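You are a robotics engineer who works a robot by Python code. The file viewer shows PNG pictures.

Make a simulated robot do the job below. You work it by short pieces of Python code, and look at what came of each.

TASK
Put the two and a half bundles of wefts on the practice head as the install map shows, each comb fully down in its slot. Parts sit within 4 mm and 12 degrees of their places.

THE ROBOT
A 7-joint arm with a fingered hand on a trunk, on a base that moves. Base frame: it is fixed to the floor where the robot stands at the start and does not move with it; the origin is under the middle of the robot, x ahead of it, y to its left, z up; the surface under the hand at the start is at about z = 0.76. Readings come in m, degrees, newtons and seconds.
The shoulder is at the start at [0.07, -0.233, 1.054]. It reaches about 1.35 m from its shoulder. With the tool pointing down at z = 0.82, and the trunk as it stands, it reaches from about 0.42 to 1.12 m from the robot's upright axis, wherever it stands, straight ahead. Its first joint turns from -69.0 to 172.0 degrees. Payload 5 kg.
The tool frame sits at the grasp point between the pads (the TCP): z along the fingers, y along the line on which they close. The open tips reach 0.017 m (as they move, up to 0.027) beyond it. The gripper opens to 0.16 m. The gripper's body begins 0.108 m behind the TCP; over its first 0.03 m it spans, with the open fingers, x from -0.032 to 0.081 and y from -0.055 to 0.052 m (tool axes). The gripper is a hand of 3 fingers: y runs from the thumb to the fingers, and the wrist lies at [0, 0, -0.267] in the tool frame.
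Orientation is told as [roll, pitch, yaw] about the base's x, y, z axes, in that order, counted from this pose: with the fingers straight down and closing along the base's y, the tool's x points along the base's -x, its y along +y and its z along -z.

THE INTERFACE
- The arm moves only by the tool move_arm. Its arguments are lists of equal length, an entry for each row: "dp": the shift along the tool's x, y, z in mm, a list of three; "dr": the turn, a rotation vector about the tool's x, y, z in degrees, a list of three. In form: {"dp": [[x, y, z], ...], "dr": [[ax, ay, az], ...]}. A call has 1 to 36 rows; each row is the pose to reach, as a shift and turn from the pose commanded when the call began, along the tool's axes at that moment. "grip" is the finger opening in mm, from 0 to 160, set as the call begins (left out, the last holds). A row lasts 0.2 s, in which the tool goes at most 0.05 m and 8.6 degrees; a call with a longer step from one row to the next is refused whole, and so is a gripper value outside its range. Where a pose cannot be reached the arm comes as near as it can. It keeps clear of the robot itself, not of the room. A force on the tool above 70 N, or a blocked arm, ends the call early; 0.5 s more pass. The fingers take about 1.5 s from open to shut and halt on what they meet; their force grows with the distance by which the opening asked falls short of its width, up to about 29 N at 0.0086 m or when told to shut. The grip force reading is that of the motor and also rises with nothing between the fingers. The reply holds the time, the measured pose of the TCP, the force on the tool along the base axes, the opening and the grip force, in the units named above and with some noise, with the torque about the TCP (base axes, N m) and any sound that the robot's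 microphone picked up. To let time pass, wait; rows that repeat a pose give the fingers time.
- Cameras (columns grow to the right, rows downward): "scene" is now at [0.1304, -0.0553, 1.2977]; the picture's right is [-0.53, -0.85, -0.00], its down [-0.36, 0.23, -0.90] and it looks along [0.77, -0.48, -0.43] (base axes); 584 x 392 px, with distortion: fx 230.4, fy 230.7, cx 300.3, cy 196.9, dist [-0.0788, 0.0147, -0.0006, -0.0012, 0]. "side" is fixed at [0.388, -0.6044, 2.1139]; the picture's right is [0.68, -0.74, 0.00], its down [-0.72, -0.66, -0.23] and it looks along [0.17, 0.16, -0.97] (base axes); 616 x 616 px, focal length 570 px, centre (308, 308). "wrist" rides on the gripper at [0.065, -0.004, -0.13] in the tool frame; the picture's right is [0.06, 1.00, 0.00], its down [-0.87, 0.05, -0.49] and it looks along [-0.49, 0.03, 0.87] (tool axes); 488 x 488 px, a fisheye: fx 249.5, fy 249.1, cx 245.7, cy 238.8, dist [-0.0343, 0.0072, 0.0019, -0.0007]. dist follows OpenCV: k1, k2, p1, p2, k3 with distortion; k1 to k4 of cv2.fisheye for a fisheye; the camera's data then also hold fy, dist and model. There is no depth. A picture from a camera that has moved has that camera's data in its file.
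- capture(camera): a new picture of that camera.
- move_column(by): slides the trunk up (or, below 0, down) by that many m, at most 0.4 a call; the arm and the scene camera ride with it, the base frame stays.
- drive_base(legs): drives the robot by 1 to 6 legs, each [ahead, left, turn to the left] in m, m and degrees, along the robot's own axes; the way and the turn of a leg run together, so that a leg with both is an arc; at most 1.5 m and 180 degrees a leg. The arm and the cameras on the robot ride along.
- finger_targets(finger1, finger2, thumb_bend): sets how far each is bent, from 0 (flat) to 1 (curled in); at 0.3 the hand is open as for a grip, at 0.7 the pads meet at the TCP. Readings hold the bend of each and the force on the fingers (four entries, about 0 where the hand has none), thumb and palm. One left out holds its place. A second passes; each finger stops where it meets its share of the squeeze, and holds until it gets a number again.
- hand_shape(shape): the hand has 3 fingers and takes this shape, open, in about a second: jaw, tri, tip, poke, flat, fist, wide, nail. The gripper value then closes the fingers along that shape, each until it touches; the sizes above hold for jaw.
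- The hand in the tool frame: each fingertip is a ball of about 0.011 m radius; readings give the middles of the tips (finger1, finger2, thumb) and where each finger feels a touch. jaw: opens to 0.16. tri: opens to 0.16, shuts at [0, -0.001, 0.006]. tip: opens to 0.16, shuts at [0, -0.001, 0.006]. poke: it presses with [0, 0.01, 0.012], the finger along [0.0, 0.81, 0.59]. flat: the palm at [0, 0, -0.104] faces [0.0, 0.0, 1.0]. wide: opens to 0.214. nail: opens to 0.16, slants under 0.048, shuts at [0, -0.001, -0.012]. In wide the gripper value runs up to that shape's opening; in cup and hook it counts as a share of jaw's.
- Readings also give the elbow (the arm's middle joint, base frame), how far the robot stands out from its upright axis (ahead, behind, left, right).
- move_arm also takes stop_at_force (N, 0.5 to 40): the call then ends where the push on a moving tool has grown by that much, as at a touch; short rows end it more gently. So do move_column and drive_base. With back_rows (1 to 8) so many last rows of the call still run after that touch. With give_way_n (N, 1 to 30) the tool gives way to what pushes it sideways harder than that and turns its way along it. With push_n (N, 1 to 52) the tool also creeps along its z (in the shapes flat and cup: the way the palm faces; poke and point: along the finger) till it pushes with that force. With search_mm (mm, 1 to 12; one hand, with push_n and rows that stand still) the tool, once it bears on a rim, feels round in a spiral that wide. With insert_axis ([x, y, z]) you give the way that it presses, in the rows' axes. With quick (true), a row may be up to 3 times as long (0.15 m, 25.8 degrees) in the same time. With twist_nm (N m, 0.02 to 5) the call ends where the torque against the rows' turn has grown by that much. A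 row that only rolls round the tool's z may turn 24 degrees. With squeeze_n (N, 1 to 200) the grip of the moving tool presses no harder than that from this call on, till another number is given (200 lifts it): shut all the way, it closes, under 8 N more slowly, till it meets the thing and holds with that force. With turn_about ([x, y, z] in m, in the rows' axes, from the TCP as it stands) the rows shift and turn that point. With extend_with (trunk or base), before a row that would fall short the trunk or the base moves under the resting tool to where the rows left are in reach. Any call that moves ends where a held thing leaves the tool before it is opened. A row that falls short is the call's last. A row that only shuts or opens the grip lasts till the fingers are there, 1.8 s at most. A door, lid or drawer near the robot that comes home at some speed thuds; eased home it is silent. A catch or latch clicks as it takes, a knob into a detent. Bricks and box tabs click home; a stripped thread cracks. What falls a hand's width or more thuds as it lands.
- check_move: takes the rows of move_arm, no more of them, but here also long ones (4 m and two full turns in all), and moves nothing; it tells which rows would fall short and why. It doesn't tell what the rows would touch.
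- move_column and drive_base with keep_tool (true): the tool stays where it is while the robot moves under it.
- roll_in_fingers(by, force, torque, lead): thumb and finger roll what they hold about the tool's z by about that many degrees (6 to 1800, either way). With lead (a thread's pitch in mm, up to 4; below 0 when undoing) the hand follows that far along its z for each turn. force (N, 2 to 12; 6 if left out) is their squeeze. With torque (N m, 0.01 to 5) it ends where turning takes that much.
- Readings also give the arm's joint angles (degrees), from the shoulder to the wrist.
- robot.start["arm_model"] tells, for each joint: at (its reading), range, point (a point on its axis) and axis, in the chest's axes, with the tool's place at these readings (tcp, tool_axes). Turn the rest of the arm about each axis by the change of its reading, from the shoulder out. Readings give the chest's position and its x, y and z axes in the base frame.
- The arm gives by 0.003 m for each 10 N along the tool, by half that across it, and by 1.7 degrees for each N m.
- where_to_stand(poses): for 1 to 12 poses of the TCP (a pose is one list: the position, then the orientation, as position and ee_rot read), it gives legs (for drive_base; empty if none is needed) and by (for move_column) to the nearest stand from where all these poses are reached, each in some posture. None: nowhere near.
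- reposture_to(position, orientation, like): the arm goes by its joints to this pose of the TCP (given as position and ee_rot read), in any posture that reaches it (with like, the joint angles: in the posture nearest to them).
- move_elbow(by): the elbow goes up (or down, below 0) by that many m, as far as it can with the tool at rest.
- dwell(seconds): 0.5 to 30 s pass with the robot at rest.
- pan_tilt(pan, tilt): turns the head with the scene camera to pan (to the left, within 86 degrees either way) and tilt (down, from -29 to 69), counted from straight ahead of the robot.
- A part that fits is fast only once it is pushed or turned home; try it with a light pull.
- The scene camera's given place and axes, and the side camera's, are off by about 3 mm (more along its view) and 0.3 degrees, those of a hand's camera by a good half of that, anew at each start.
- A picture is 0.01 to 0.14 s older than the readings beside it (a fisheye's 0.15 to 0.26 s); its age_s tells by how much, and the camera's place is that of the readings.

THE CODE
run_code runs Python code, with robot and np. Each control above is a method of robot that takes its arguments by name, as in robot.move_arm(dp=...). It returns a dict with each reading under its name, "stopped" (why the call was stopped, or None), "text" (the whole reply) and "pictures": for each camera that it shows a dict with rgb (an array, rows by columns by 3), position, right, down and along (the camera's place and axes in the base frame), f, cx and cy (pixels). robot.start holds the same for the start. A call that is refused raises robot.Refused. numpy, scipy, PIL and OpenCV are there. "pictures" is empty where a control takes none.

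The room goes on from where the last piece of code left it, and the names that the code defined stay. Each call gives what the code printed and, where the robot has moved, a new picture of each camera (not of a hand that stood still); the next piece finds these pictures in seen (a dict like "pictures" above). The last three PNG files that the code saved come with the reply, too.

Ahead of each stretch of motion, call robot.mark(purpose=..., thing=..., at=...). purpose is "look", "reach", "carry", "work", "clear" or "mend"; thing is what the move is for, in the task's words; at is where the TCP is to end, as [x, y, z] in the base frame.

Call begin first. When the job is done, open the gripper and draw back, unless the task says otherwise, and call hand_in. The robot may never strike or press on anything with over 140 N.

Request:
begin()

```text
The code runs in /workdir/runs/start0.
time: 0.0
position: [0.4665, -0.6522, 1.205]
ee_rot: [0.0, 0.2, 0.0]
wrist_force: [0.7, 0.7, 0.4]
ft_torque: [0.0, -0.01, 0.02]
width: 0.1599
finger_force: 0.0
shape: jaw
bend: [0.3, 0.3, 0.3]
finger forces: [0.0, 0.1, 0.0, 0.0, 0.0, 0.1]
fingertips: [[0.0153, 0.09, 0.0071], [-0.0149, 0.09, 0.0071], [0.0001, -0.0921, 0.005]]
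joint angles: [9.2, 147.0, -7.2, 100.4, -83.8, 55.9, 4.9]
elbow: [0.0325, -0.5406, 1.5197]
trunk travel left (down, up): [-0.444, 0.496]
robot x, y, heading: [-0.0014, 0.0011, -0.1]
stands out: [0.511, 0.28, 0.28, 0.758]
chest position: [0.0023, -0.0042, 1.0543]
chest axes: [[1.0, 0.0, -0.0017], [0.0, 1.0, 0.0051], [0.0017, -0.0051, 1.0]]
head pan, tilt: [-31.9, 25.1]
at 0 s; pictures: scene, wrist, side
```

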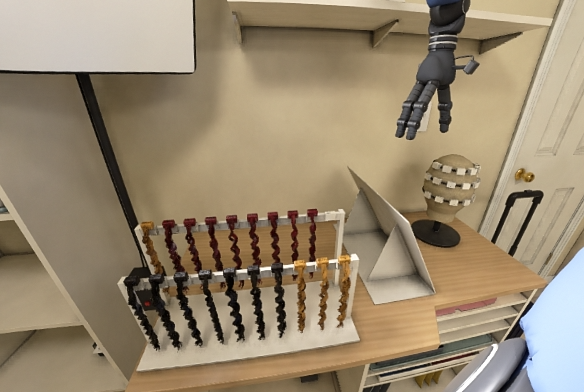

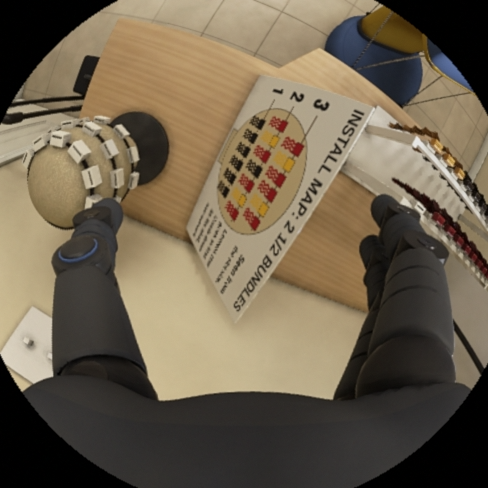

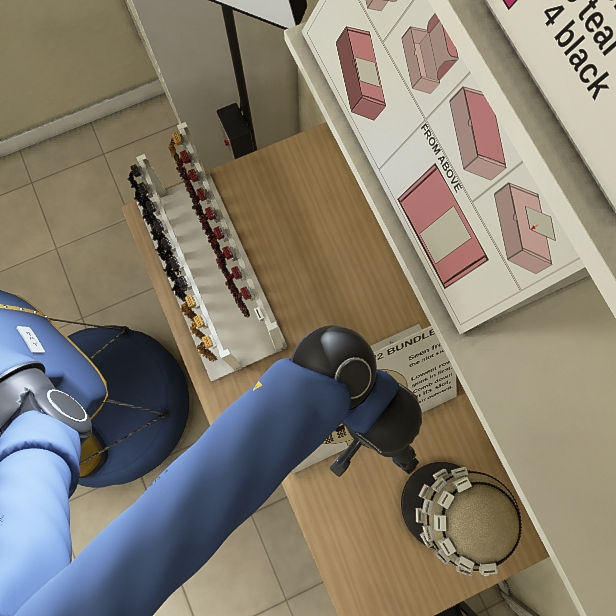

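```python
from PIL import Image
import cv2, json
print(robot.start.keys())
for k,v in robot.start['pictures'].items():
    print(k,{a:(b if a!='rgb' else b.shape) for a,b in v.items()})
print(robot.start['arm_model'])
def crop(p,box,s,name,rot=0):
    im=Image.fromarray(p['rgb'] if isinstance(p,dict) else p).crop(box)
    im=im.resize((int(im.width*s),int(im.height*s)),Image.BICUBIC)
    if rot: im=im.rotate(rot,expand=True,resample=Image.BICUBIC)
    im.save(name)
P=robot.start['pictures']
crop(P['wrist'],(170,60,390,330),4,'a.png',rot=115)
crop(P['scene'],(110,190,380,380),4,'b.png')
crop(P['scene'],(390,130,510,260),7,'c.png')
```

```text
dict_keys(['stopped', 'text', 'time', 'position', 'ee_rot', 'wrist_force', 'ft_torque', 'width', 'finger_force', 'shape', 'bend', 'finger forces', 'fingertips', 'joint angles', 'elbow', 'trunk travel left (down, up)', 'robot x, y, heading', 'stands out', 'chest position', 'chest axes', 'head pan, tilt', 'pictures', 'arm_model'])
scene {'position': array([ 0.1304, -0.0553,  1.2977]), 'right': array([-0.5285, -0.8489, -0.0034]), 'down': array([-0.362 ,  0.229 , -0.9036]), 'along': array([ 0.7679, -0.4763, -0.4284]), 'f': 230.4, 'cx': 300.3, 'cy': 196.9, 'fy': 230.7, 'dist': array([-0.0788,  0.0147, -0.0006, -0.0012,  0.    ]), 'model': 'radial', 'age_s': 0.096, 'rgb': (392, 584, 3)}
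wrist {'position': array([ 0.4015, -0.6557,  1.335 ]), 'right': array([-6.140e-02,  9.981e-01,  7.000e-04]), 'down': array([0.8696, 0.0532, 0.491 ]), 'along': array([ 0.49  ,  0.0308, -0.8711]), 'f': 249.5, 'cx': 245.7, 'cy': 238.8, 'fy': 249.1, 'dist': array([-0.0343,  0.0072,  0.0019, -0.0007]), 'model': 'fisheye', 'age_s': 0.157, 'rgb': (488, 488, 3)}
side {'position': array([ 0.388 , -0.6044,  2.1139]), 'right': array([ 0.677, -0.736,  0.   ]), 'down': array([-0.7164, -0.6589, -0.2295]), 'along': array([ 0.1689,  0.1554, -0.9733]), 'f': 569.7, 'cx': 308.0, 'cy': 308.0, 'age_s': 0.126, 'rgb': (616, 616, 3)}
{'at': [9.17, 146.95, -7.22, 100.41, -83.76, 55.88, 4.89], 'range': [[-66.0, 170.0], [-23.0, 147.0], [-147.0, 147.0], [2.0, 144.0], [-84.0, 84.0], [-115.0, 115.0], [-172.0, 172.0]], 'point': [[0.0682, -0.1399, 0.0014], [0.0682, -0.2279, 0.0018], [0.0455, -0.319, 0.1416], [0.0297, -0.5357, 0.4714], [0.4549, -0.5588, 0.4779], [0.4617, -0.637, 0.4258], [0.4618, -0.6375, 0.3708]], 'axis': [[0.0, -1.0, 0.0051], [-0.9869, -0.0008, -0.1611], [-0.135, -0.5411, 0.83], [0.0368, 0.8344, 0.55], [0.0461, -0.5512, 0.8331], [0.9963, 0.0854, 0.0014], [0.0022, -0.0093, -1.0]], 'slides': [False, False, False, False, False, False, False], 'tcp': [0.4623, -0.6394, 0.1591], 'tool_axes': [[-1.0, -0.0002, -0.0022], [-0.0002, 1.0, -0.0093], [0.0022, -0.0093, -1.0]]}
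at 0 s; pictures: a.png, b.png, c.png
```

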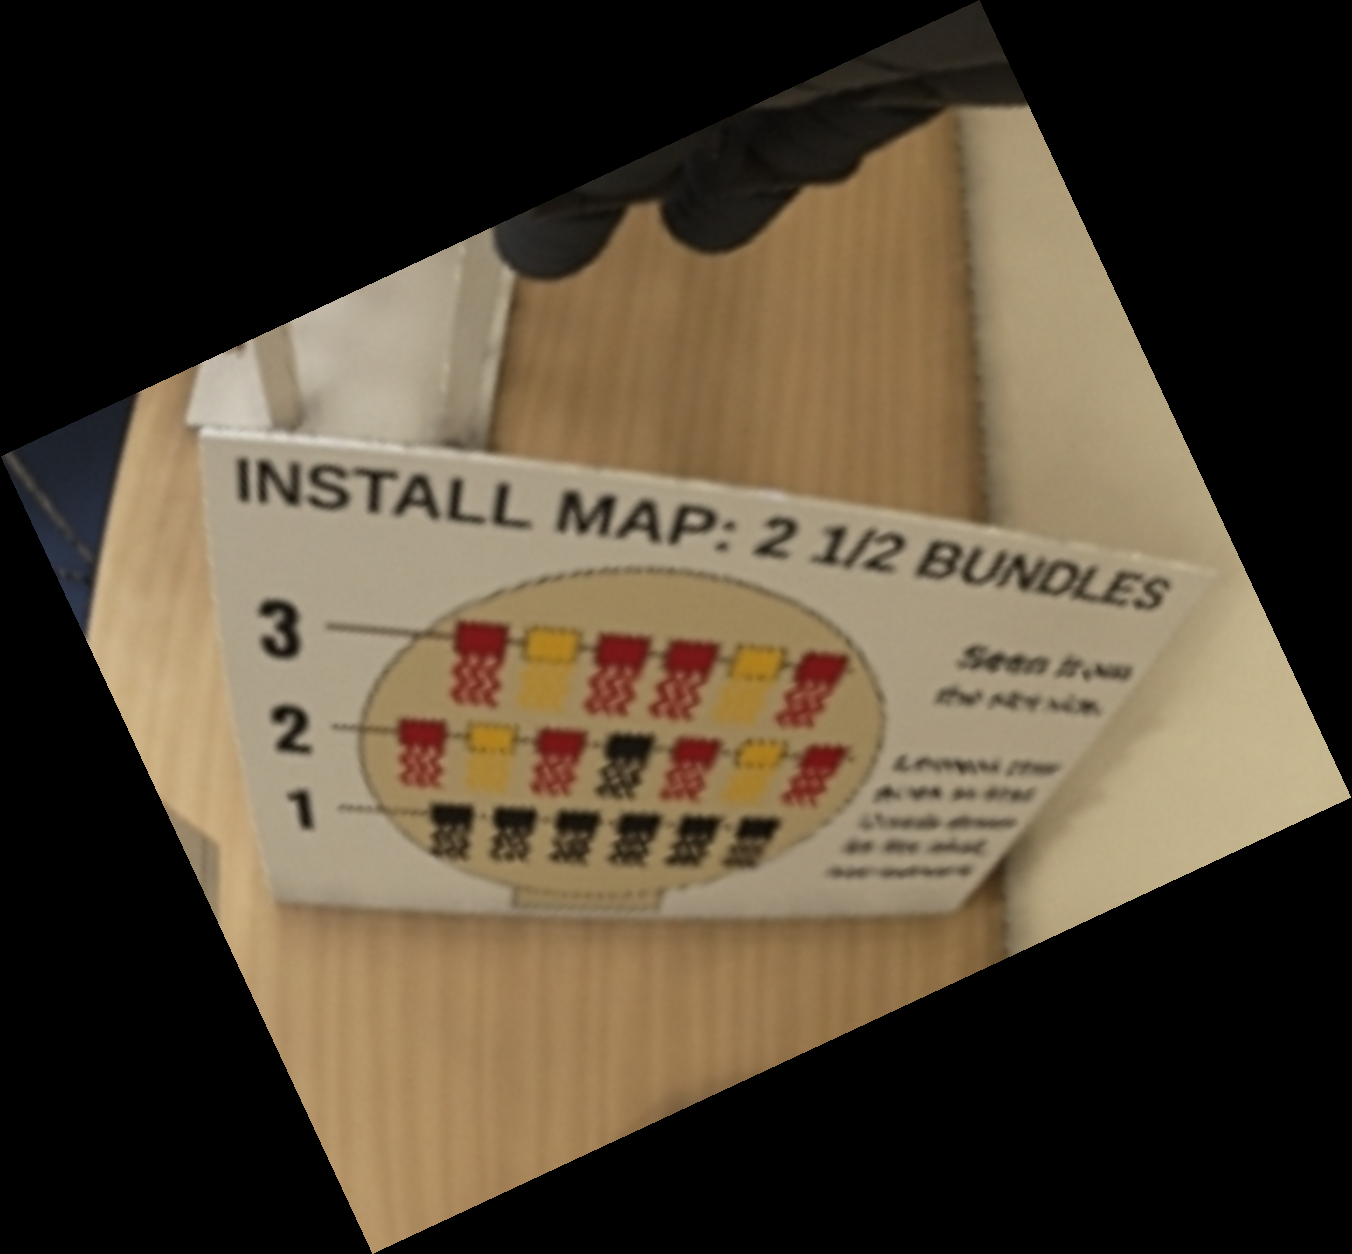

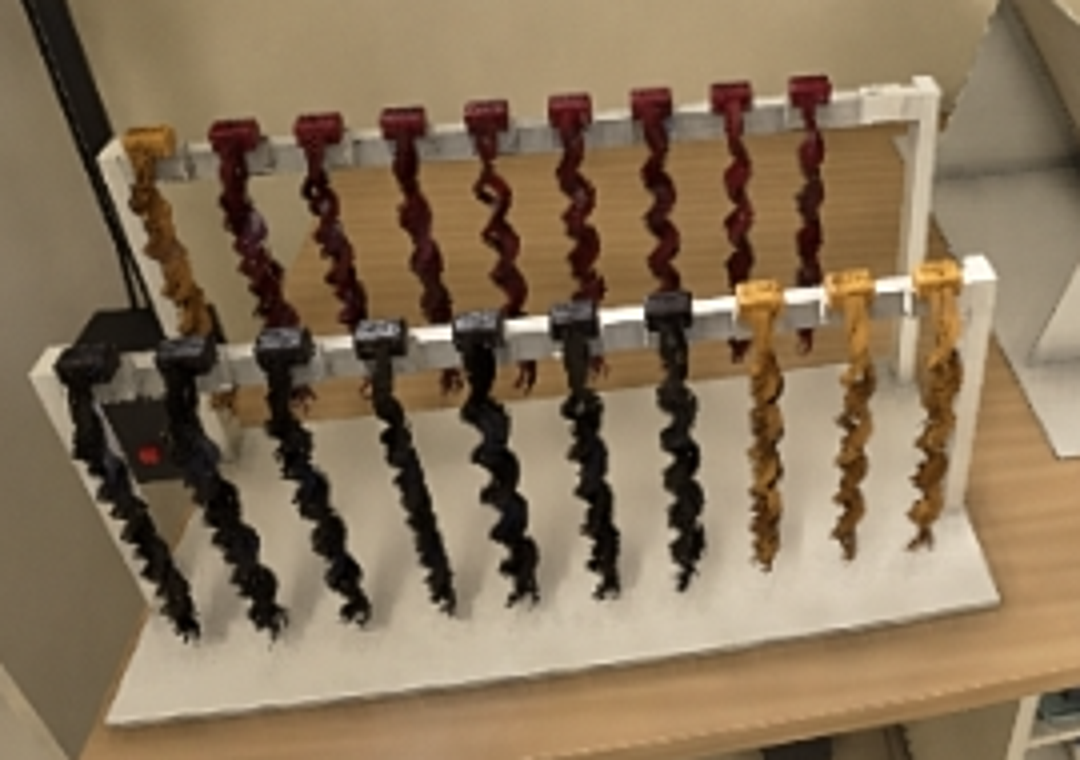

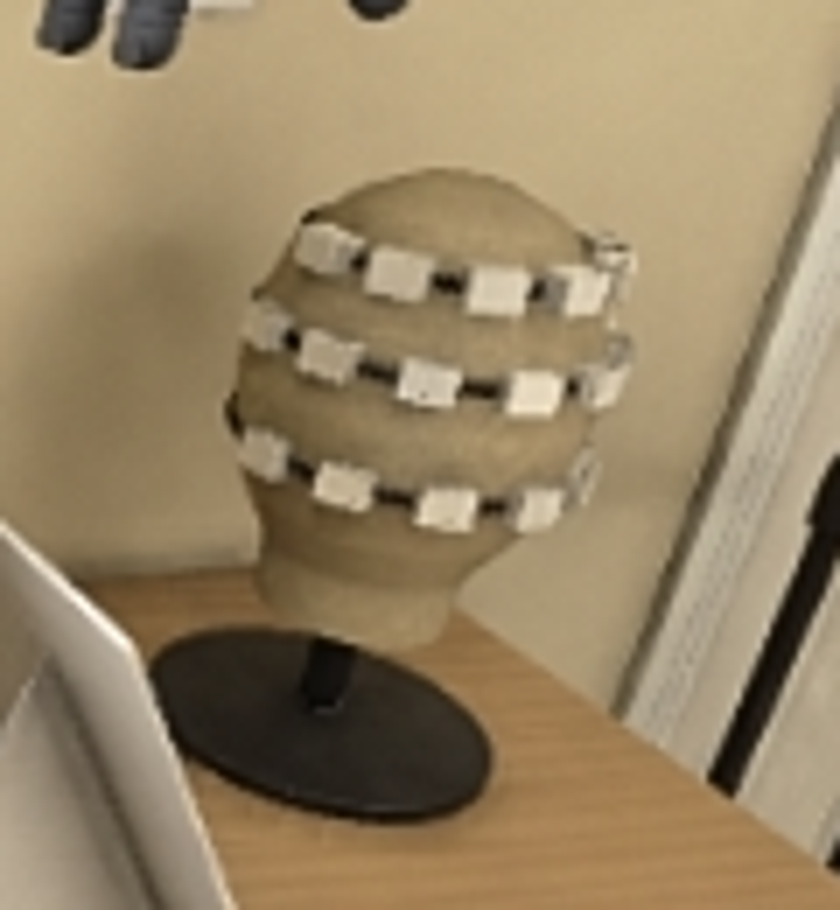

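```python
def cap(cam,n=6):
    ps=[]
    for i in range(n):
        r=robot.capture(camera=cam)
        ps.append(r['pictures'][cam])
    p=dict(ps[-1]); 
    p['rgb']=np.clip(np.mean([q['rgb'].astype(float) for q in ps],0),0,255).round().astype(np.uint8)
    for k in ['position','right','down','along']:
        p[k]=np.mean([q[k] for q in ps],0)
    return p
S0={c:cap(c) for c in ['scene','wrist','side']}
crop(S0['side'],(390,450,540,590),7,'a.png')
crop(S0['side'],(110,110,300,390),4,'b.png')
crop(S0['wrist'],(10,90,180,240),6,'c.png')
```

```text
at 0 s; pictures: a.png, b.png, c.png
```

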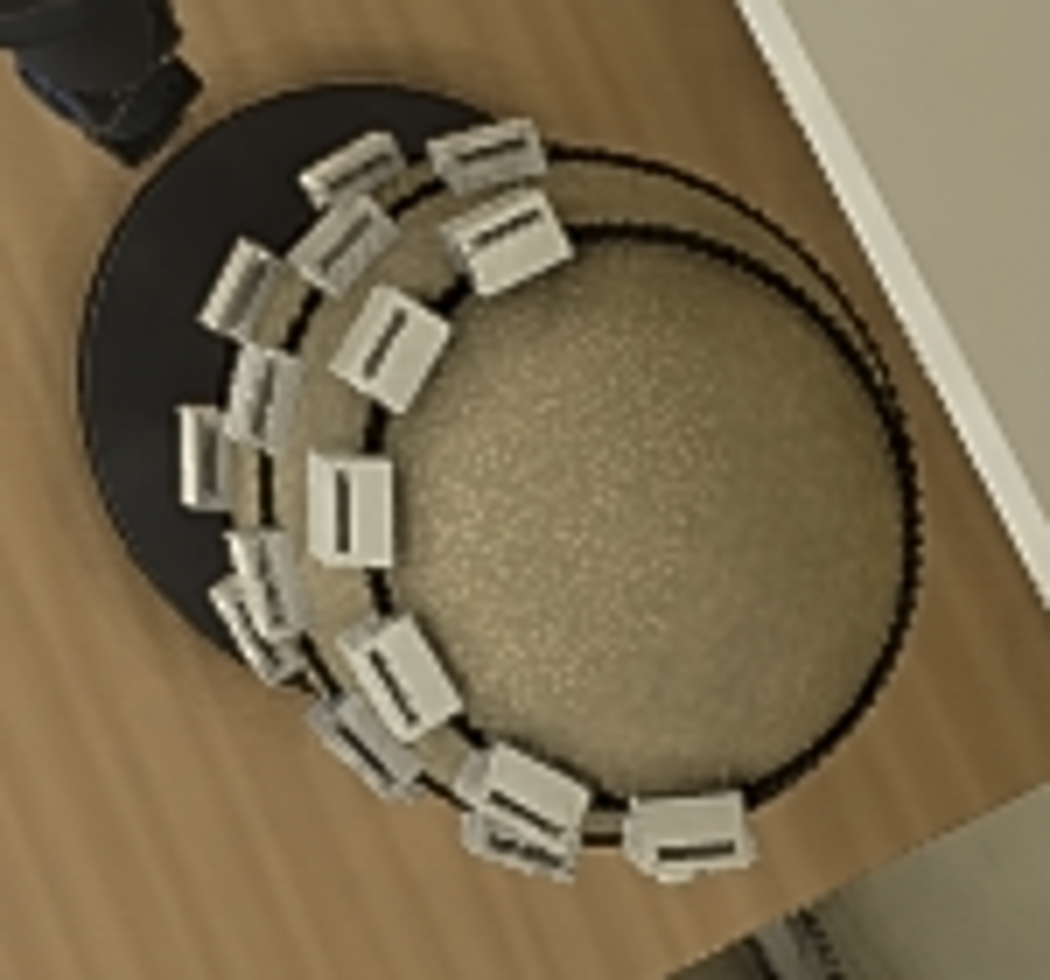

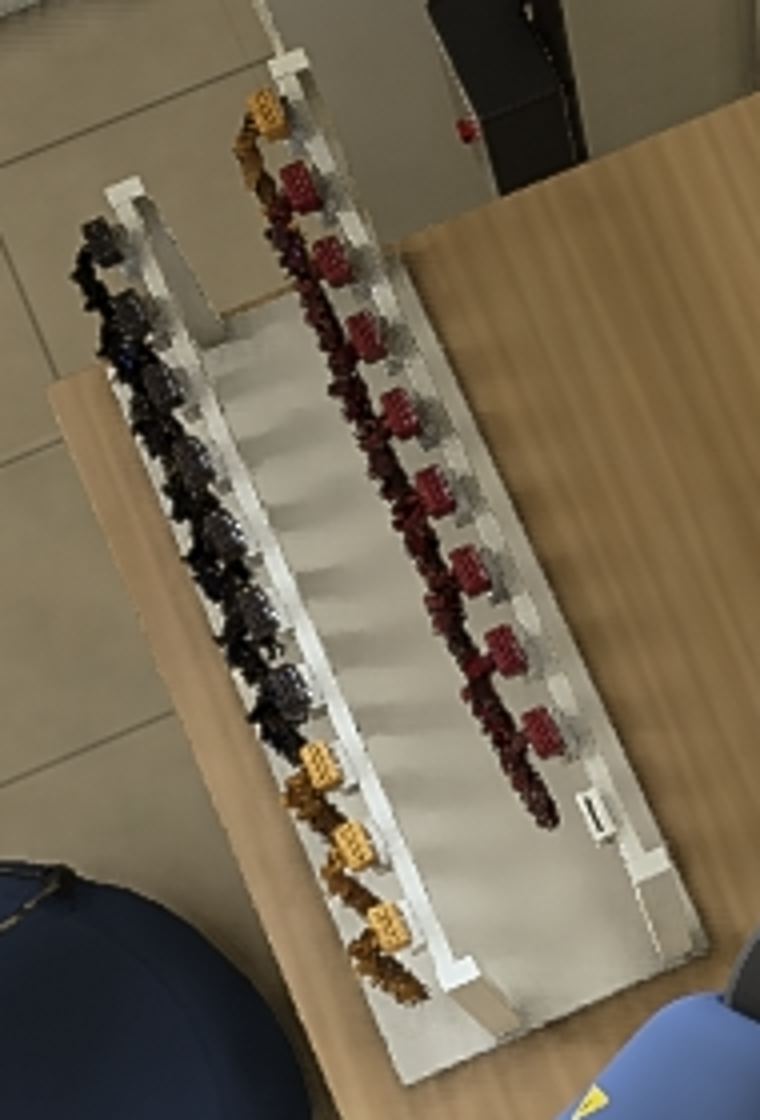

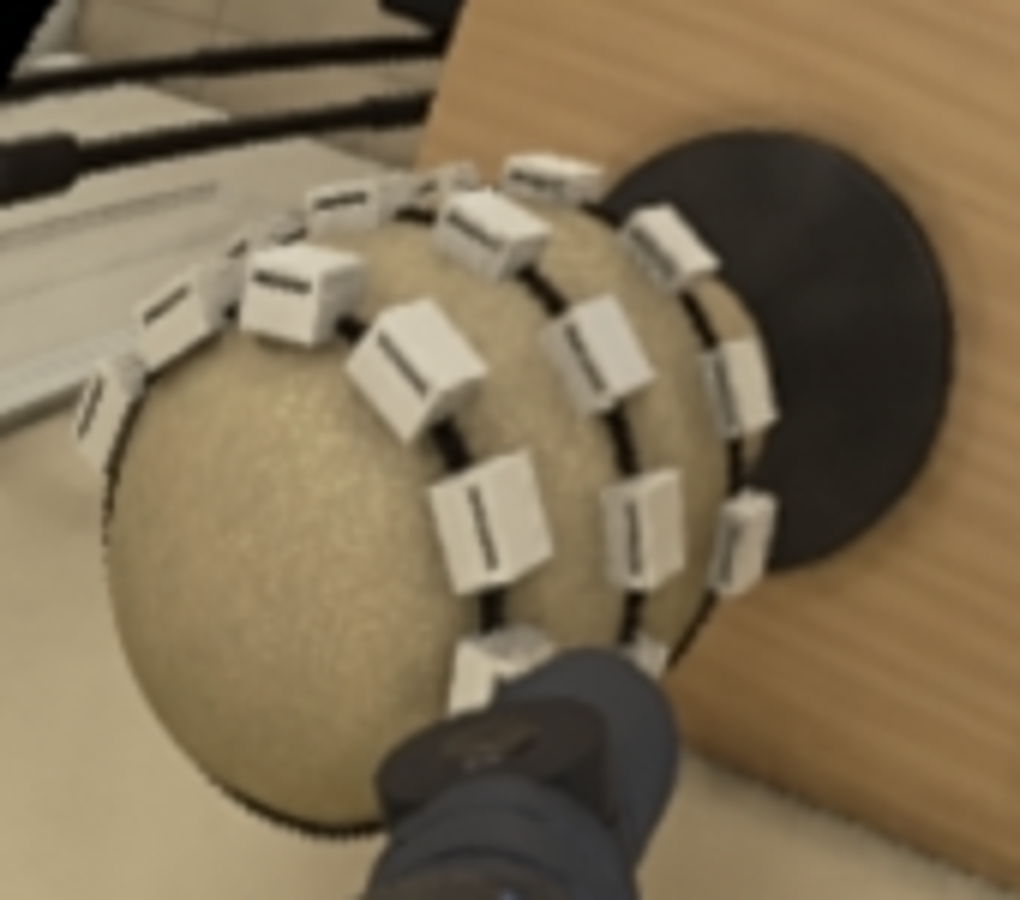

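```python
from scipy.spatial.transform import Rotation as Rot
from scipy.optimize import least_squares
np.set_printoptions(precision=4,suppress=True,linewidth=160)
def Rc(p):
    M=np.array([p['right'],p['down'],p['along']],float)
    u,s,vt=np.linalg.svd(M); return u@vt
def proj(p,X):
    X=np.atleast_2d(np.asarray(X,float)); c=(X-p['position'])@Rc(p).T
    fx=p['f']; fy=p.get('fy',fx); m=p.get('model')
    if m=='fisheye':
        r=np.hypot(c[:,0],c[:,1]); th=np.arctan2(r,c[:,2]); k=p['dist']
        td=th*(1+k[0]*th**2+k[1]*th**4+k[2]*th**6+k[3]*th**8)
        s=td/np.maximum(r,1e-12); x=c[:,0]*s; y=c[:,1]*s
    else:
        x=c[:,0]/c[:,2]; y=c[:,1]/c[:,2]
        if m=='radial':
            k1,k2,p1,p2,k3=p['dist']; r2=x*x+y*y; f=1+k1*r2+k2*r2**2+k3*r2**3
            x,y=x*f+2*p1*x*y+p2*(r2+2*x*x), y*f+p1*(r2+2*y*y)+2*p2*x*y
    return np.stack([fx*x+p['cx'],fy*y+p['cy']],1)
def ray(p,uv):
    u,v=uv; fx=p['f']; fy=p.get('fy',fx); m=p.get('model')
    x=(u-p['cx'])/fx; y=(v-p['cy'])/fy
    if m=='fisheye':
        td=np.hypot(x,y); th=td; k=p['dist']
        for i in range(30): th=td/(1+k[0]*th**2+k[1]*th**4+k[2]*th**6+k[3]*th**8)
        d=np.array([np.sin(th)*x/td,np.sin(th)*y/td,np.cos(th)])
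    else:
        if m=='radial':
            k1,k2,p1,p2,k3=p['dist']; x0,y0=x,y
            for i in range(40):
                r2=x*x+y*y; f=1+k1*r2+k2*r2**2+k3*r2**3
                x,y=(x0-2*p1*x*y-p2*(r2+2*x*x))/f,(y0-p1*(r2+2*y*y)-2*p2*x*y)/f
        d=np.array([x,y,1.]); d/=np.linalg.norm(d)
    return d@Rc(p)
def tri(obs):
    A=np.zeros((3,3)); b=np.zeros(3)
    for p,uv in obs:
        d=ray(p,uv); M=np.eye(3)-np.outer(d,d); A+=M; b+=M@p['position']
    X=np.linalg.solve(A,b)
    r=least_squares(lambda X:np.concatenate([proj(p,X)[0]-uv for p,uv in obs]),X)
    return r.x,r.fun
def onz(p,uv,z):
    d=ray(p,uv); return p['position']+d*(z-p['position'][2])/d[2]
def uc(box,s,xy): # crop coords -> pixel coords (pixel centre convention)
    return np.array([box[0]+xy[0]/s-0.5,box[1]+xy[1]/s-0.5])
sc,wr,sd=S0['scene'],S0['wrist'],S0['side']
scB=lambda x,y:uc((110,190),4,(x,y)); sdB=lambda x,y:uc((110,110),4,(x,y))
front_sc=[(86,355),(185,345),(283,337),(381,328),(477,319),(574,311),(668,301),(759,288),(849,279),(938,268)]
front_sd=[(101,239),(131,312),(162,385),(193,460),(224,535),(256,611),(288,688),(320,764),(353,845),(387,925)]
back_sc=[(148,133),(234,127),(319,120),(403,113),(487,106),(570,100),(651,93),(731,87),(810,81)]
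back_sd=[(265,111),(298,185),(331,260),(365,335),(399,411),(434,490),(469,569),(506,650),(542,731)]
for a,b in list(zip(front_sc,front_sd))+list(zip(back_sc,back_sd)):
    print(*tri([(sc,scB(*a)),(sd,sdB(*b))]))
print('empty',*tri([(sc,scB(886,92)),(sd,sdB(594,813))]))
print('base corner',*tri([(sc,scB(999,597)),(sd,sdB(406,1083))]))
sdH=lambda x,y:uc((390,450),7,(x,y)); wrH=lambda x,y:uc((10,90),6,(x,y)); scH=lambda x,y:uc((390,130),7,(x,y))
H={'3b':((387,342),(482,530)),'3c':((344,511),(402,359)),'3d':((393,690),(283,284)),'3e':((524,813),(166,304)),'3f':((697,852),(91,402)),
'2b':((345,243),(632,535)),'2c':((266,400),(585,361)),'2d':((268,582),(471,233)),'2e':((364,753),(340,205)),
'1a':((355,172),(728,548)),'1b':((249,292),(728,393)),'1c':((212,459),(656,254)),'1d':((255,630),(536,184))}
HP={}
for k,(a,b) in H.items():
    X,f=tri([(sd,sdH(*a)),(wr,wrH(*b))]); HP[k]=X; print(k,X,f,(proj(sc,X)[0]+.5-[390,130])*7)
```

```text
[0.5557 0.0538 0.9887] [-1.2558 -0.4545  0.8784  1.3503]
[0.5372 0.0114 0.99  ] [-0.9775 -0.3518  0.5887  1.0674]
[ 0.5196 -0.0302  0.9896] [-0.7793 -0.2791  0.394   0.8609]
[ 0.5015 -0.0721  0.9898] [-0.5346 -0.1902  0.2189  0.5953]
[ 0.4837 -0.1134  0.9898] [-0.3294 -0.1162  0.1041  0.368 ]
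[ 0.4659 -0.1552  0.9891] [-0.4103 -0.1429  0.0918  0.4573]
[ 0.4481 -0.1968  0.9893] [-0.3383 -0.116   0.0461  0.3742]
[ 0.4309 -0.238   0.9912] [-0.336  -0.113   0.0186  0.3671]
[ 0.4128 -0.2797  0.9907] [-0.1938 -0.0637 -0.0045  0.2083]
[ 0.395  -0.3217  0.9914] [-0.4587 -0.1467 -0.0436  0.4828]
[0.6551 0.0122 1.044 ] [-1.2376 -0.4728  0.7413  1.103 ]
[ 0.6372 -0.03    1.0437] [-1.1175 -0.4233  0.5889  1.0084]
[ 0.619  -0.072   1.0441] [-0.9178 -0.3443  0.4185  0.8362]
[ 0.6016 -0.1137  1.0443] [-0.7614 -0.2822  0.2936  0.6973]
[ 0.584  -0.1554  1.0447] [-0.7499 -0.274   0.2371  0.6878]
[ 0.5661 -0.1974  1.0443] [-0.5829 -0.2092  0.1443  0.5335]
[ 0.5484 -0.2391  1.0447] [-0.4517 -0.1588  0.0823  0.4108]
[ 0.5311 -0.2813  1.0441] [-0.3364 -0.1155  0.04    0.3026]
[ 0.5133 -0.323   1.0442] [-0.5176 -0.1732  0.0307  0.4595]
empty [ 0.5014 -0.3676  1.03  ] [-1.3518 -0.4397  0.0032  1.1696]
base corner [ 0.3369 -0.3423  0.7768] [-0.6581 -0.2157 -0.1576  0.7078]
3b [ 0.4758 -0.8451  1.0722] [-0.7962  2.0618  0.8945  1.4863] [406.0632 255.4977]
3c [ 0.4373 -0.8615  1.0735] [-1.3733  2.0461  0.6536  1.809 ] [505.3126 269.6699]
3d [ 0.4155 -0.8962  1.0733] [-0.87    1.0072  0.2798  1.0481] [586.9202 270.8814]
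3e [ 0.4148 -0.9371  1.0735] [-1.1513  1.3082  0.4273  1.4599] [625.5888 257.2365]
3f [ 0.4355 -0.9745  1.0708] [-1.372   1.7762  0.7647  1.9699] [611.2825 239.4945]
2b [ 0.4914 -0.8322  1.0274] [-0.5513  2.1136  1.0459  1.4973] [338.2411 339.324 ]
2c [ 0.4479 -0.8403  1.0299] [-0.8376  1.4971  0.5154  1.3044] [435.7682 359.224 ]
2d [ 0.414  -0.8667  1.0368] [-1.1851  1.3603  0.3024  1.4493] [539.379  357.3264]
2e [ 0.4005 -0.9115  1.0326] [-0.7784  0.7862  0.1714  0.9518] [608.3414 356.3684]
1a [ 0.5136 -0.8353  0.9672] [-0.3356  2.2064  1.2999  1.595 ] [272.0019 434.9774]
1b [ 0.4698 -0.8333  0.9658] [-0.6665  1.7216  0.759   1.4805] [350.3549 469.1153]
1c [ 0.4295 -0.8519  0.9702] [-1.0258  1.4069  0.3727  1.5096] [451.9176 482.2044]
1d [ 0.4049 -0.8865  0.9765] [-0.8213  0.8511  0.149   1.0643] [540.4829 472.1998]
at 0 s; pictures: none, as the robot has not moved
```

```python
crop(sd,(340,310,470,430),7,'a.png',rot=-22)
crop(sc,(0,0,584,392),2.4,'b.png')
crop(sd,(0,0,616,616),2,'c.png')
```

```text
at 0 s; pictures: a.png, b.png, c.png
```

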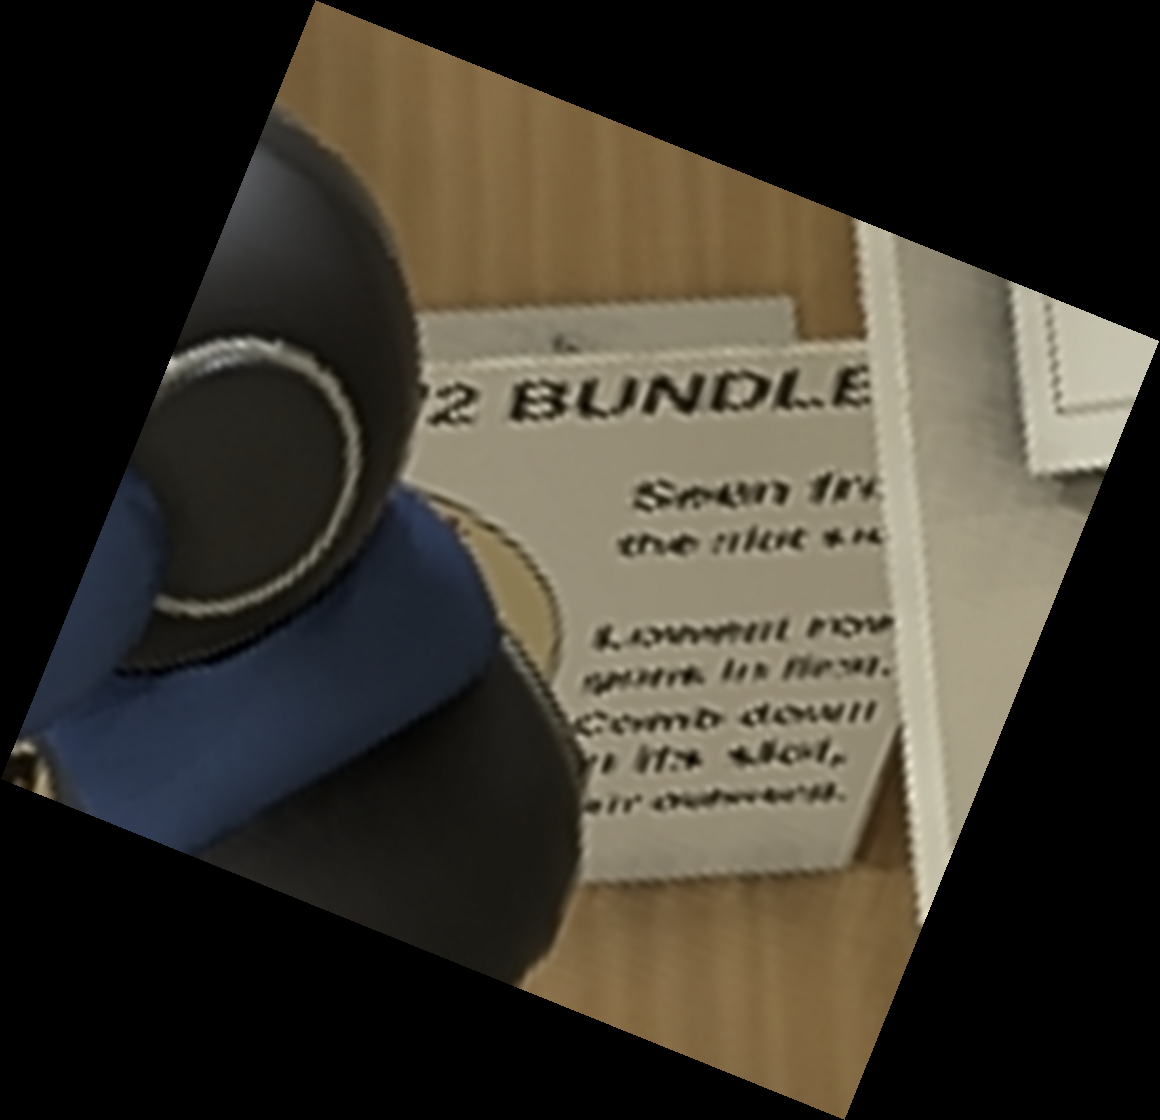

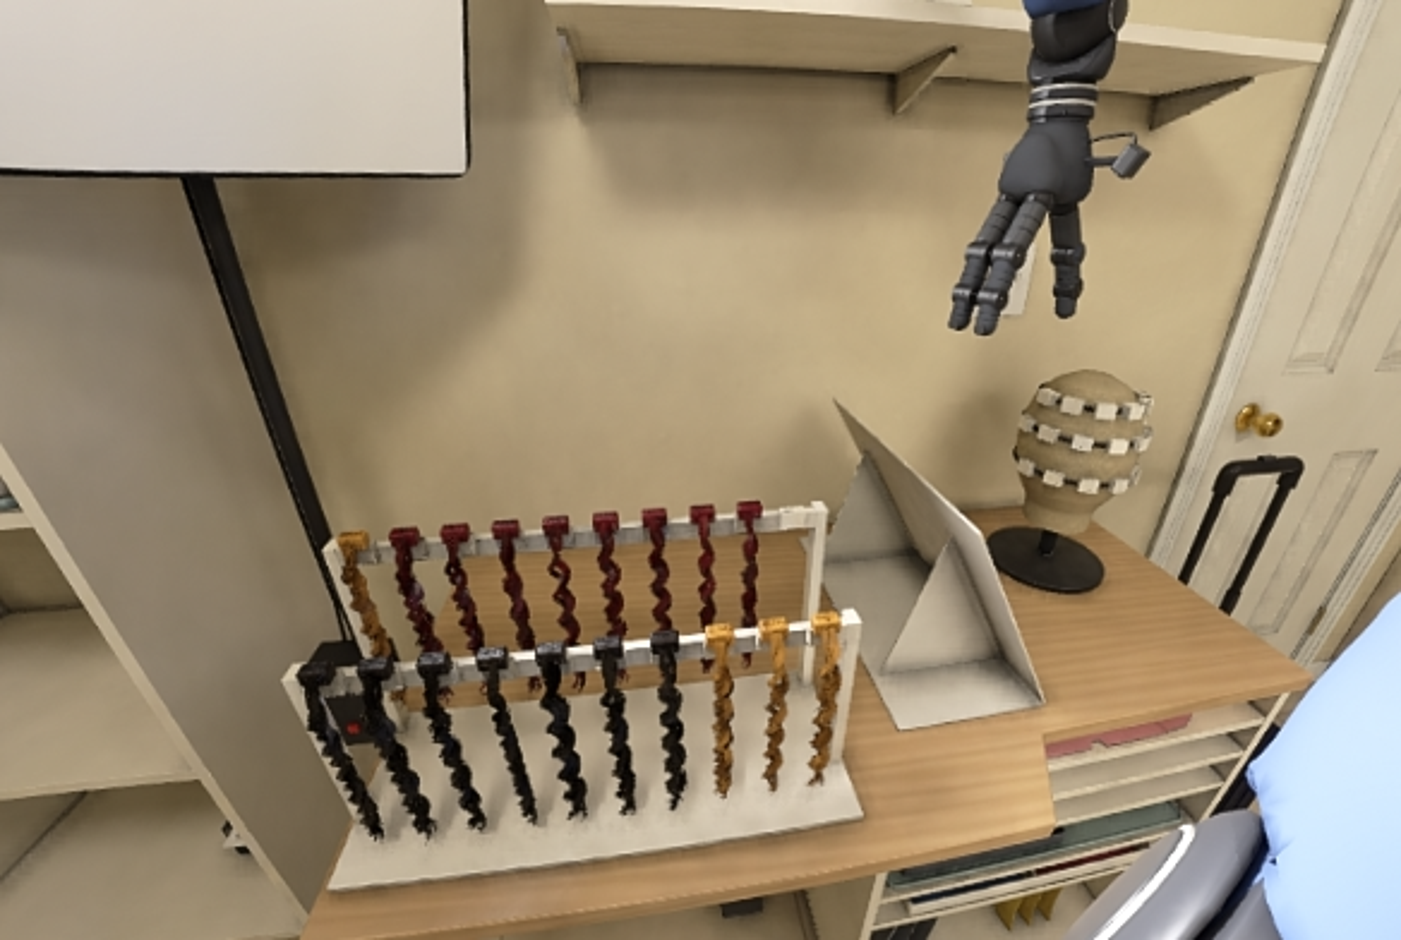

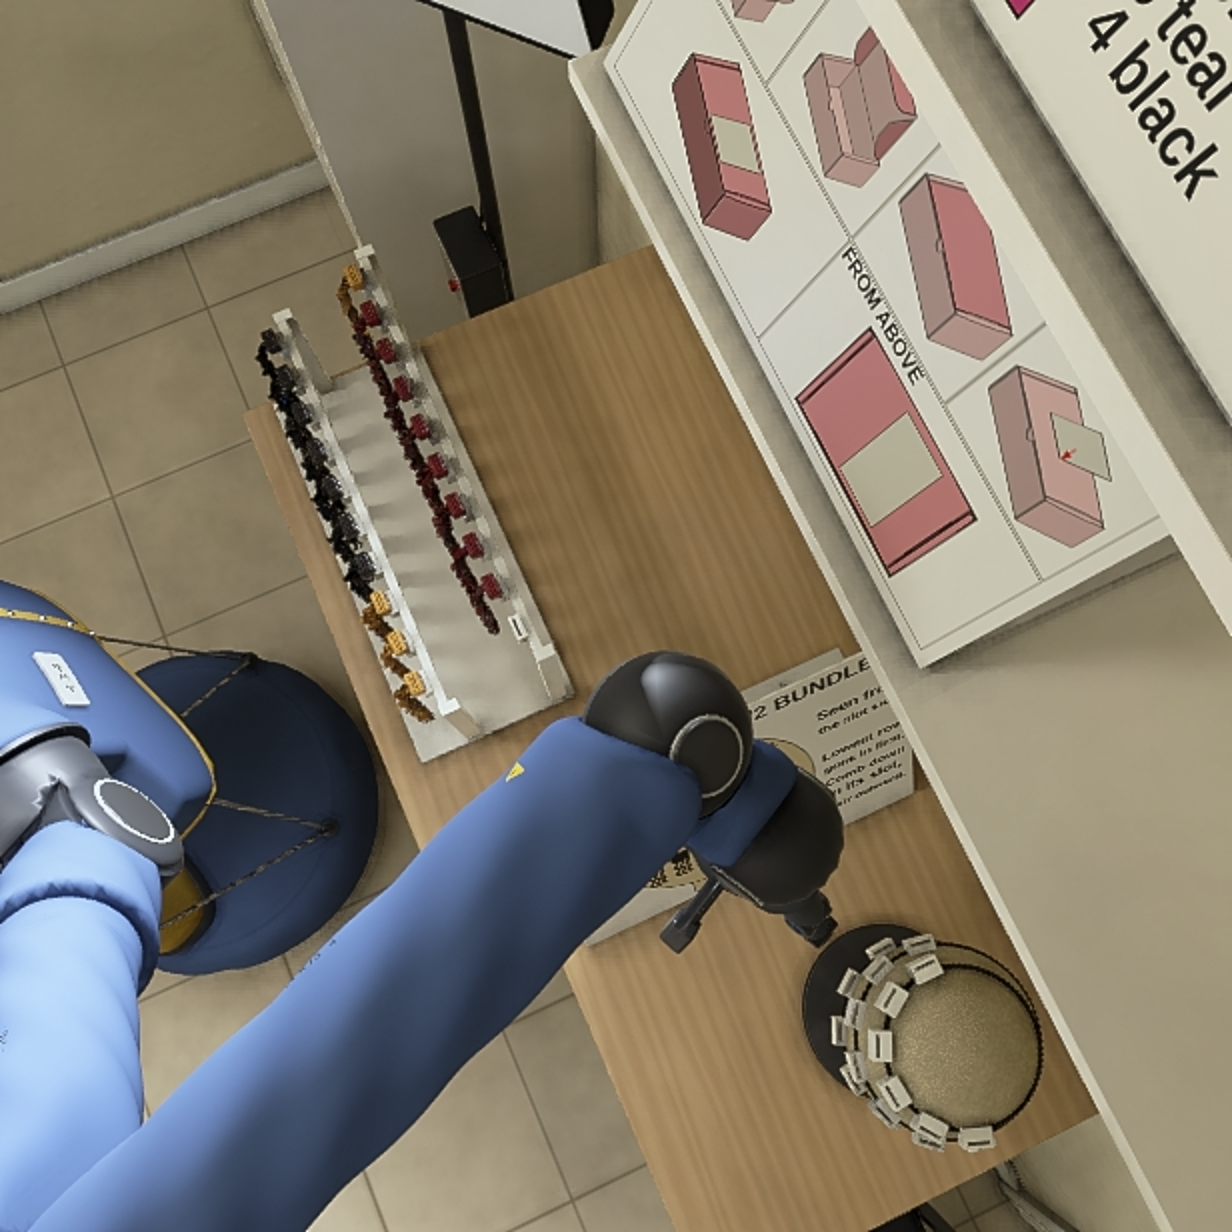

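```python
ang=np.arctan2(-0.3217-0.0538,0.395-0.5557); print(np.degrees(ang))
U=np.array([np.cos(ang),np.sin(ang),0]); N=np.array([-U[1],U[0],0]); Z=np.array([0,0,1.]); print(U,N)
def nuz(X): X=np.asarray(X); return np.array([X@N,X@U,X[...,2]]).T
s1=lambda x,y:uc((0,0),2.4,(x,y)); s2=lambda x,y:uc((0,0),2,(x,y))
def show(n,obs):
    X,f=tri(obs); print(n,X,nuz(X),f); return X
show('shelf corner',[(sc,s1(549,1)),(sd,s2(569,80))])
show('tv corner',[(sc,s1(468,175)),(sd,s2(590,57))])
show('map top far',[(sc,s1(834,399)),(wr,(235.5,323.5))])
show('map top near',[(sc,s1(979,530)),(wr,(376,107))])
show('map bot near',[(sc,s1(1044,703)),(wr,(259.5,74.5))])
show('map bot far',[(sd,s2(914,792)),(wr,(186,228))])
for n,q in dict(tl=(303,930),c1=(1054,830),c2=(1044,737),r=(1313,681),bk=(1085,508)).items():
    print(n,nuz(onz(sc,s1(*q),0.765)))
for n,q in dict(tl=(246,412),back=(652,247),e=(420,845),e2=(566,965),e3=(677,1230),r=(1098,1116)).items():
    print(n,nuz(onz(sd,s2(*q),0.765)))
for k,X in HP.items(): print(k,nuz(X))
# shelf edge
for z in [1.45,1.5,1.55]:
    print(z,nuz(onz(sd,s2(569,80),z)),nuz(onz(sd,s2(1160,1232),z)),nuz(onz(sc,s1(1322,62),z)))
print('suitcase', ray(sc,s1(1265,460)))
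```

```text
-113.16911927365074
[-0.3934 -0.9193  0.    ] [ 0.9193 -0.3934  0.    ]
shelf corner [ 0.7352 -0.2443  1.485 ] [ 0.772  -0.0646  1.485 ] [-1.249  -0.6082  0.5117  0.6906]
tv corner [ 0.8375 -0.1648  1.3465] [ 0.8348 -0.178   1.3465] [-2.8257 -1.2964  1.1855  1.5867]
map top far [ 0.7536 -0.6527  1.0289] [0.9496 0.3035 1.0289] [-0.0775 -0.1016 -0.017  -0.0607]
map top near [ 0.3692 -0.4895  1.0322] [0.532  0.3047 1.0322] [1.8685 0.774  0.2706 1.2631]
map bot near [ 0.3136 -0.6302  0.7716] [0.5363 0.456  0.7716] [1.2369 0.2279 0.3374 1.0972]
map bot far [ 0.7033 -0.7916  0.759 ] [0.9581 0.4511 0.759 ] [0.5294 0.9217 1.1907 0.3779]
tl [ 0.4158 -0.319   0.765 ]
c1 [0.3986 0.3659 0.765 ]
c2 [0.4983 0.4263 0.765 ]
r [0.499  0.8406 0.765 ]
bk [0.9726 0.8764 0.765 ]
tl [ 0.405  -0.3244  0.765 ]
back [ 0.9725 -0.3248  0.765 ]
e [0.4047 0.2672 0.765 ]
e2 [0.5058 0.4591 0.765 ]
e3 [0.5051 0.7595 0.765 ]
r [0.9767 0.846  0.765 ]
3b [0.7699 0.5898 1.0722]
3c [0.741  0.62   1.0735]
3d [0.7346 0.6604 1.0733]
3e [0.75   0.6984 1.0735]
3f [0.7839 0.7246 1.0708]
2b [0.7792 0.5718 1.0274]
2c [0.7424 0.5963 1.0299]
2d [0.7216 0.634  1.0368]
2e [0.7269 0.6804 1.0326]
1a [0.8008 0.5658 0.9672]
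1b [0.7598 0.5812 0.9658]
1c [0.7301 0.6142 0.9702]
1d [0.7211 0.6557 0.9765]
1.45 [ 0.7817 -0.0919  1.45  ] [0.784  0.6846 1.45  ] [0.6526 0.6707 1.45  ]
1.5 [ 0.7676 -0.0546  1.5   ] [0.7697 0.6634 1.5   ] [0.8203 0.891  1.5   ]
1.55 [ 0.7535 -0.0174  1.55  ] [0.7555 0.6421 1.55  ] [0.988  1.1114 1.55  ]
suitcase [ 0.1488 -0.9484 -0.2802]
at 0 s; pictures: none, as the robot has not moved
```

```python
AM=robot.start['arm_model']
Q0=np.array(AM['at']); LIM=np.array(AM['range']); PT=np.array(AM['point']); AX=np.array(AM['axis']); AX/=np.linalg.norm(AX,axis=1)[:,None]
TC=np.array(AM['tcp']); TA=np.array(AM['tool_axes']).T
u_,s_,v_=np.linalg.svd(TA); TA=u_@v_
def rodr(a,t):
    K=np.array([[0,-a[2],a[1]],[a[2],0,-a[0]],[-a[1],a[0],0]]); return np.eye(3)+np.sin(t)*K+(1-np.cos(t))*K@K
def fk(q):
    R=np.eye(3); t=np.zeros(3); pts=[]; axs=[]
    for i in range(7):
        pts.append(R@PT[i]+t); axs.append(R@AX[i])
        Ri=rodr(AX[i],np.radians(q[i]-Q0[i])); t=R@(PT[i]-Ri@PT[i])+t; R=R@Ri
    return R@TC+t,R@TA,np.array(pts),np.array(axs)
p,R,pts,axs=fk(np.zeros(7)); print(p,R,pts,axs,sep='\n')
R0=np.diag([-1.,1,-1])
def eul2R(e): return Rot.from_euler('xyz',e,degrees=True).as_matrix()@R0
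def R2eul(R): return Rot.from_matrix(R@R0.T).as_euler('xyz',degrees=True)
def toolR(inw,tilt,top=True):
    # inw: horizontal unit vector the hand points along; tilt from vertical
    t=np.radians(tilt); z=inw*np.sin(t)-Z*np.cos(t); x=inw*np.cos(t)+Z*np.sin(t)
    if not top: x=-x
    return np.stack([x,np.cross(z,x),z],1)
def W(n,u,z): return N*n+U*u+Z*z
def inward(az): a=np.radians(az); return N*np.cos(a)-U*np.sin(a)   # az>0: slot on the right side
HC=W(0.815,0.65,0)
for top in (True,False):
    poses=[]
    for n,u,z in [(0.49,-0.268,0.99),(0.49,0.14,0.99),(0.597,-0.269,1.044)]:
        poses.append(list(W(n,u,z))+list(R2eul(toolR(N,50,top))))
    for az,z in [(-80,1.04),(80,1.04),(0,1.04),(-75,.98),(75,.98)]:
        poses.append(list(HC-0.09*inward(az)+Z*z)+list(R2eul(toolR(inward(az),50,top))))
    r=robot.where_to_stand(poses=[[float(x) for x in p] for p in poses]); print(top,r)
```

```text
[ 0.0706 -0.2348 -1.3448]
[[ 0.0001  1.      0.0017]
 [ 1.     -0.0001 -0.0051]
 [-0.0051  0.0017 -1.    ]]
[[ 0.0682 -0.1399  0.0014]
 [ 0.0682 -0.2279  0.0018]
 [ 0.0685 -0.2288 -0.1666]
 [ 0.1069 -0.2308 -0.5597]
 [ 0.0699 -0.2329 -0.9839]
 [ 0.0701 -0.2334 -1.0781]
 [ 0.0702 -0.2337 -1.1331]]
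[[ 0.     -1.      0.0051]
 [-1.      0.     -0.0018]
 [ 0.0018 -0.0051 -1.    ]
 [-0.0001 -1.      0.0051]
 [-1.      0.0001 -0.0018]
 [-0.0002 -1.      0.0051]
 [ 0.0017 -0.0051 -1.    ]]
True {'stopped': None, 'text': 'legs: [[-0.225, -0.225, 0.0]]\nby: 0.3', 'legs': [[-0.225, -0.225, 0.0]], 'by': 0.3, 'pictures': {}}
False {'stopped': None, 'text': 'legs: [[-0.225, -0.3, 0.0], [0.0, 0.0, 15.0]]\nby: 0.0', 'legs': [[-0.225, -0.3, 0.0], [0.0, 0.0, 15.0]], 'by': 0.0, 'pictures': {}}
at 0 s; pictures: scene, wrist, side
```

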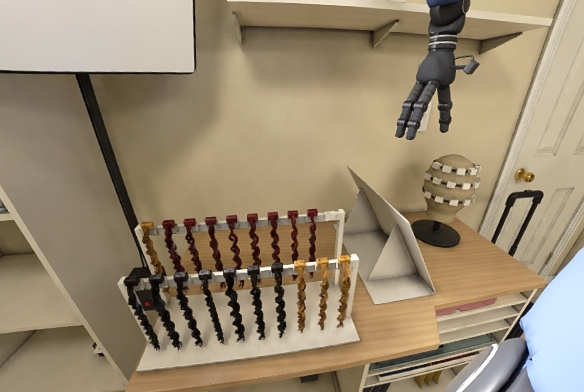

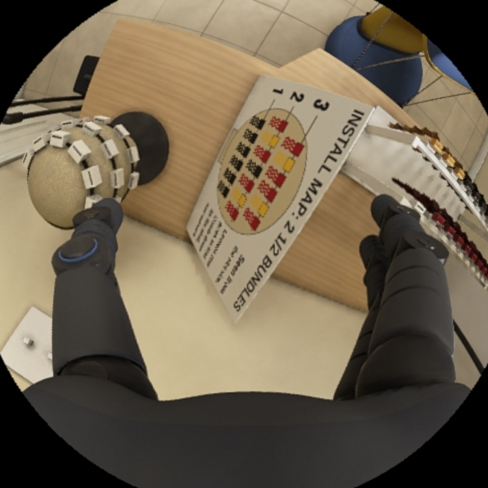

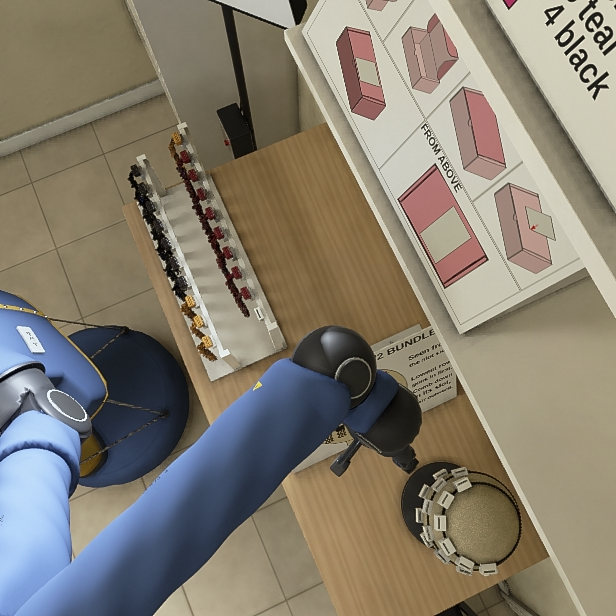

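```python
obs_sd={'3a':(508,226),'3b':(387,342),'3c':(344,511),'3d':(393,690),'3e':(524,813),'3f':(697,852),
'2a':(490,154),'2b':(345,243),'2c':(266,400),'2d':(268,582),'2e':(364,753),'2f':(526,852),
'1a':(355,172),'1b':(249,292),'1c':(212,459),'1d':(255,630)}
obs_wr={k:v[1] for k,v in H.items()}
NROW={'1':6,'2':7,'3':6}
def slot0(x,k):
    r=int(k[0])-1; j='abcdefg'.index(k[1]); n=NROW[k[0]]
    az=x[2]+(j-(n-1)/2)*x[9+r]
    return W(x[0],x[1],x[3+r])-x[6+r]*inward(az),az
def adj(p,d):
    q=dict(p); R=Rot.from_rotvec(np.radians(d[3:6])).as_matrix()
    q['position']=p['position']+d[:3]*1e-3
    for k in ['right','down','along']: q[k]=R@p[k]
    return q
def res(x):
    a=adj(sd,x[12:18]); b=adj(wr,x[18:24]); r=[]
    for k,v in obs_sd.items(): r+=list((proj(a,slot0(x,k)[0])[0]-sdH(*v))/0.3)
    for k,v in obs_wr.items(): r+=list((proj(b,slot0(x,k)[0])[0]-wrH(*v))/0.3)
    r+=list(x[12:15]/3)+list(x[15:18]/.3)+list(x[18:21]/2)+list(x[21:24]/.25)
    return np.array(r)
x0=np.r_[0.815,0.65,0,0.97,1.03,1.073,.09,.09,.08,29,27,30,np.zeros(12)]
f=least_squares(res,x0,x_scale='jac'); xh=f.x; print(xh,np.sqrt(np.mean(f.fun**2))); print(f.fun.round(1))
from PIL import ImageDraw
def boxpts(c,az,w,out,inn,h):
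    i=inward(az); t=np.cross(Z,i)
    return np.array([c+t*a*w/2+i*b+Z*z for z in (0,-h) for a,b in ((-1,-out),(1,-out),(1,inn),(-1,inn))])
EDG=[(0,1),(1,2),(2,3),(3,0),(4,5),(5,6),(6,7),(7,4),(0,4),(1,5),(2,6),(3,7)]
def overlay(p,box,s,name,lines=(),pts=(),gain=1.0):
    a=p['rgb']
    if gain!=1: a=(255*(a/255.)**(1/gain)).astype(np.uint8)
    im=Image.fromarray(a).crop(box); im=im.resize((int(im.width*s),int(im.height*s)),Image.BICUBIC); d=ImageDraw.Draw(im)
    f=lambda X:(proj(p,X)+.5-np.array(box[:2]))*s
    for L in lines:
        q=f(np.array(L[:2])); d.line([tuple(q[0]),tuple(q[1])],fill=L[2] if len(L)>2 else (255,0,0),width=1)
    for X in pts:
        q=f(X)[0]; d.ellipse([q[0]-2,q[1]-2,q[0]+2,q[1]+2],fill=(0,255,0))
    if name: im.save(name)
    return im
KEYS=[r+c for r in '123' for c in 'abcdefg'[:NROW[r]]]
L=[]
for k in KEYS:
    c,az=slot0(xh,k); B=boxpts(c,az,0.027,0.006,0.006 if k[0]!='3' else 0.013,0.016); L+=[(B[a],B[b]) for a,b in EDG]
overlay(adj(sd,xh[12:18]),(390,450,540,590),7,'a.png',L); overlay(adj(wr,xh[18:24]),(10,90,180,240),6,'b.png',L); overlay(sc,(410,145,490,215),12,'c.png',L)
```

```text
[  0.8129   0.6597 -10.0901   0.9553   1.0201   1.065    0.0887   0.0891   0.0768  29.7927  29.7052  31.849   -1.7427   0.2167  -0.0505  -0.2739   0.1045
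  -0.0964   0.7745  -0.0961   0.0222   0.1128   0.0672   0.0565] 0.9264253464039329
[-0.7  0.7 -0.7 -0.2 -0.5  0.1  0.3 -1.4  0.1  0.8 -0.9  0.7  0.4 -1.2  0.3 -0.7 -0.4 -0.3  1.7  1.8  0.8 -0.7 -1.  -0.4  1.3  0.1 -1.   0.1 -1.   0.2  1.5
  0.3  0.2 -1.   0.2  2.7 -0.4 -1.4  0.3 -0.5 -0.2  2.4 -0.6  0.8 -1.7 -1.3  1.2  0.5  0.9 -1.6  1.   0.3 -1.5 -0.5 -0.9  0.3  1.8 -0.7 -0.6  0.1 -0.  -0.9
  0.3 -0.3  0.4 -0.   0.   0.5  0.3  0.2]
at 0 s; pictures: a.png, b.png, c.png
```

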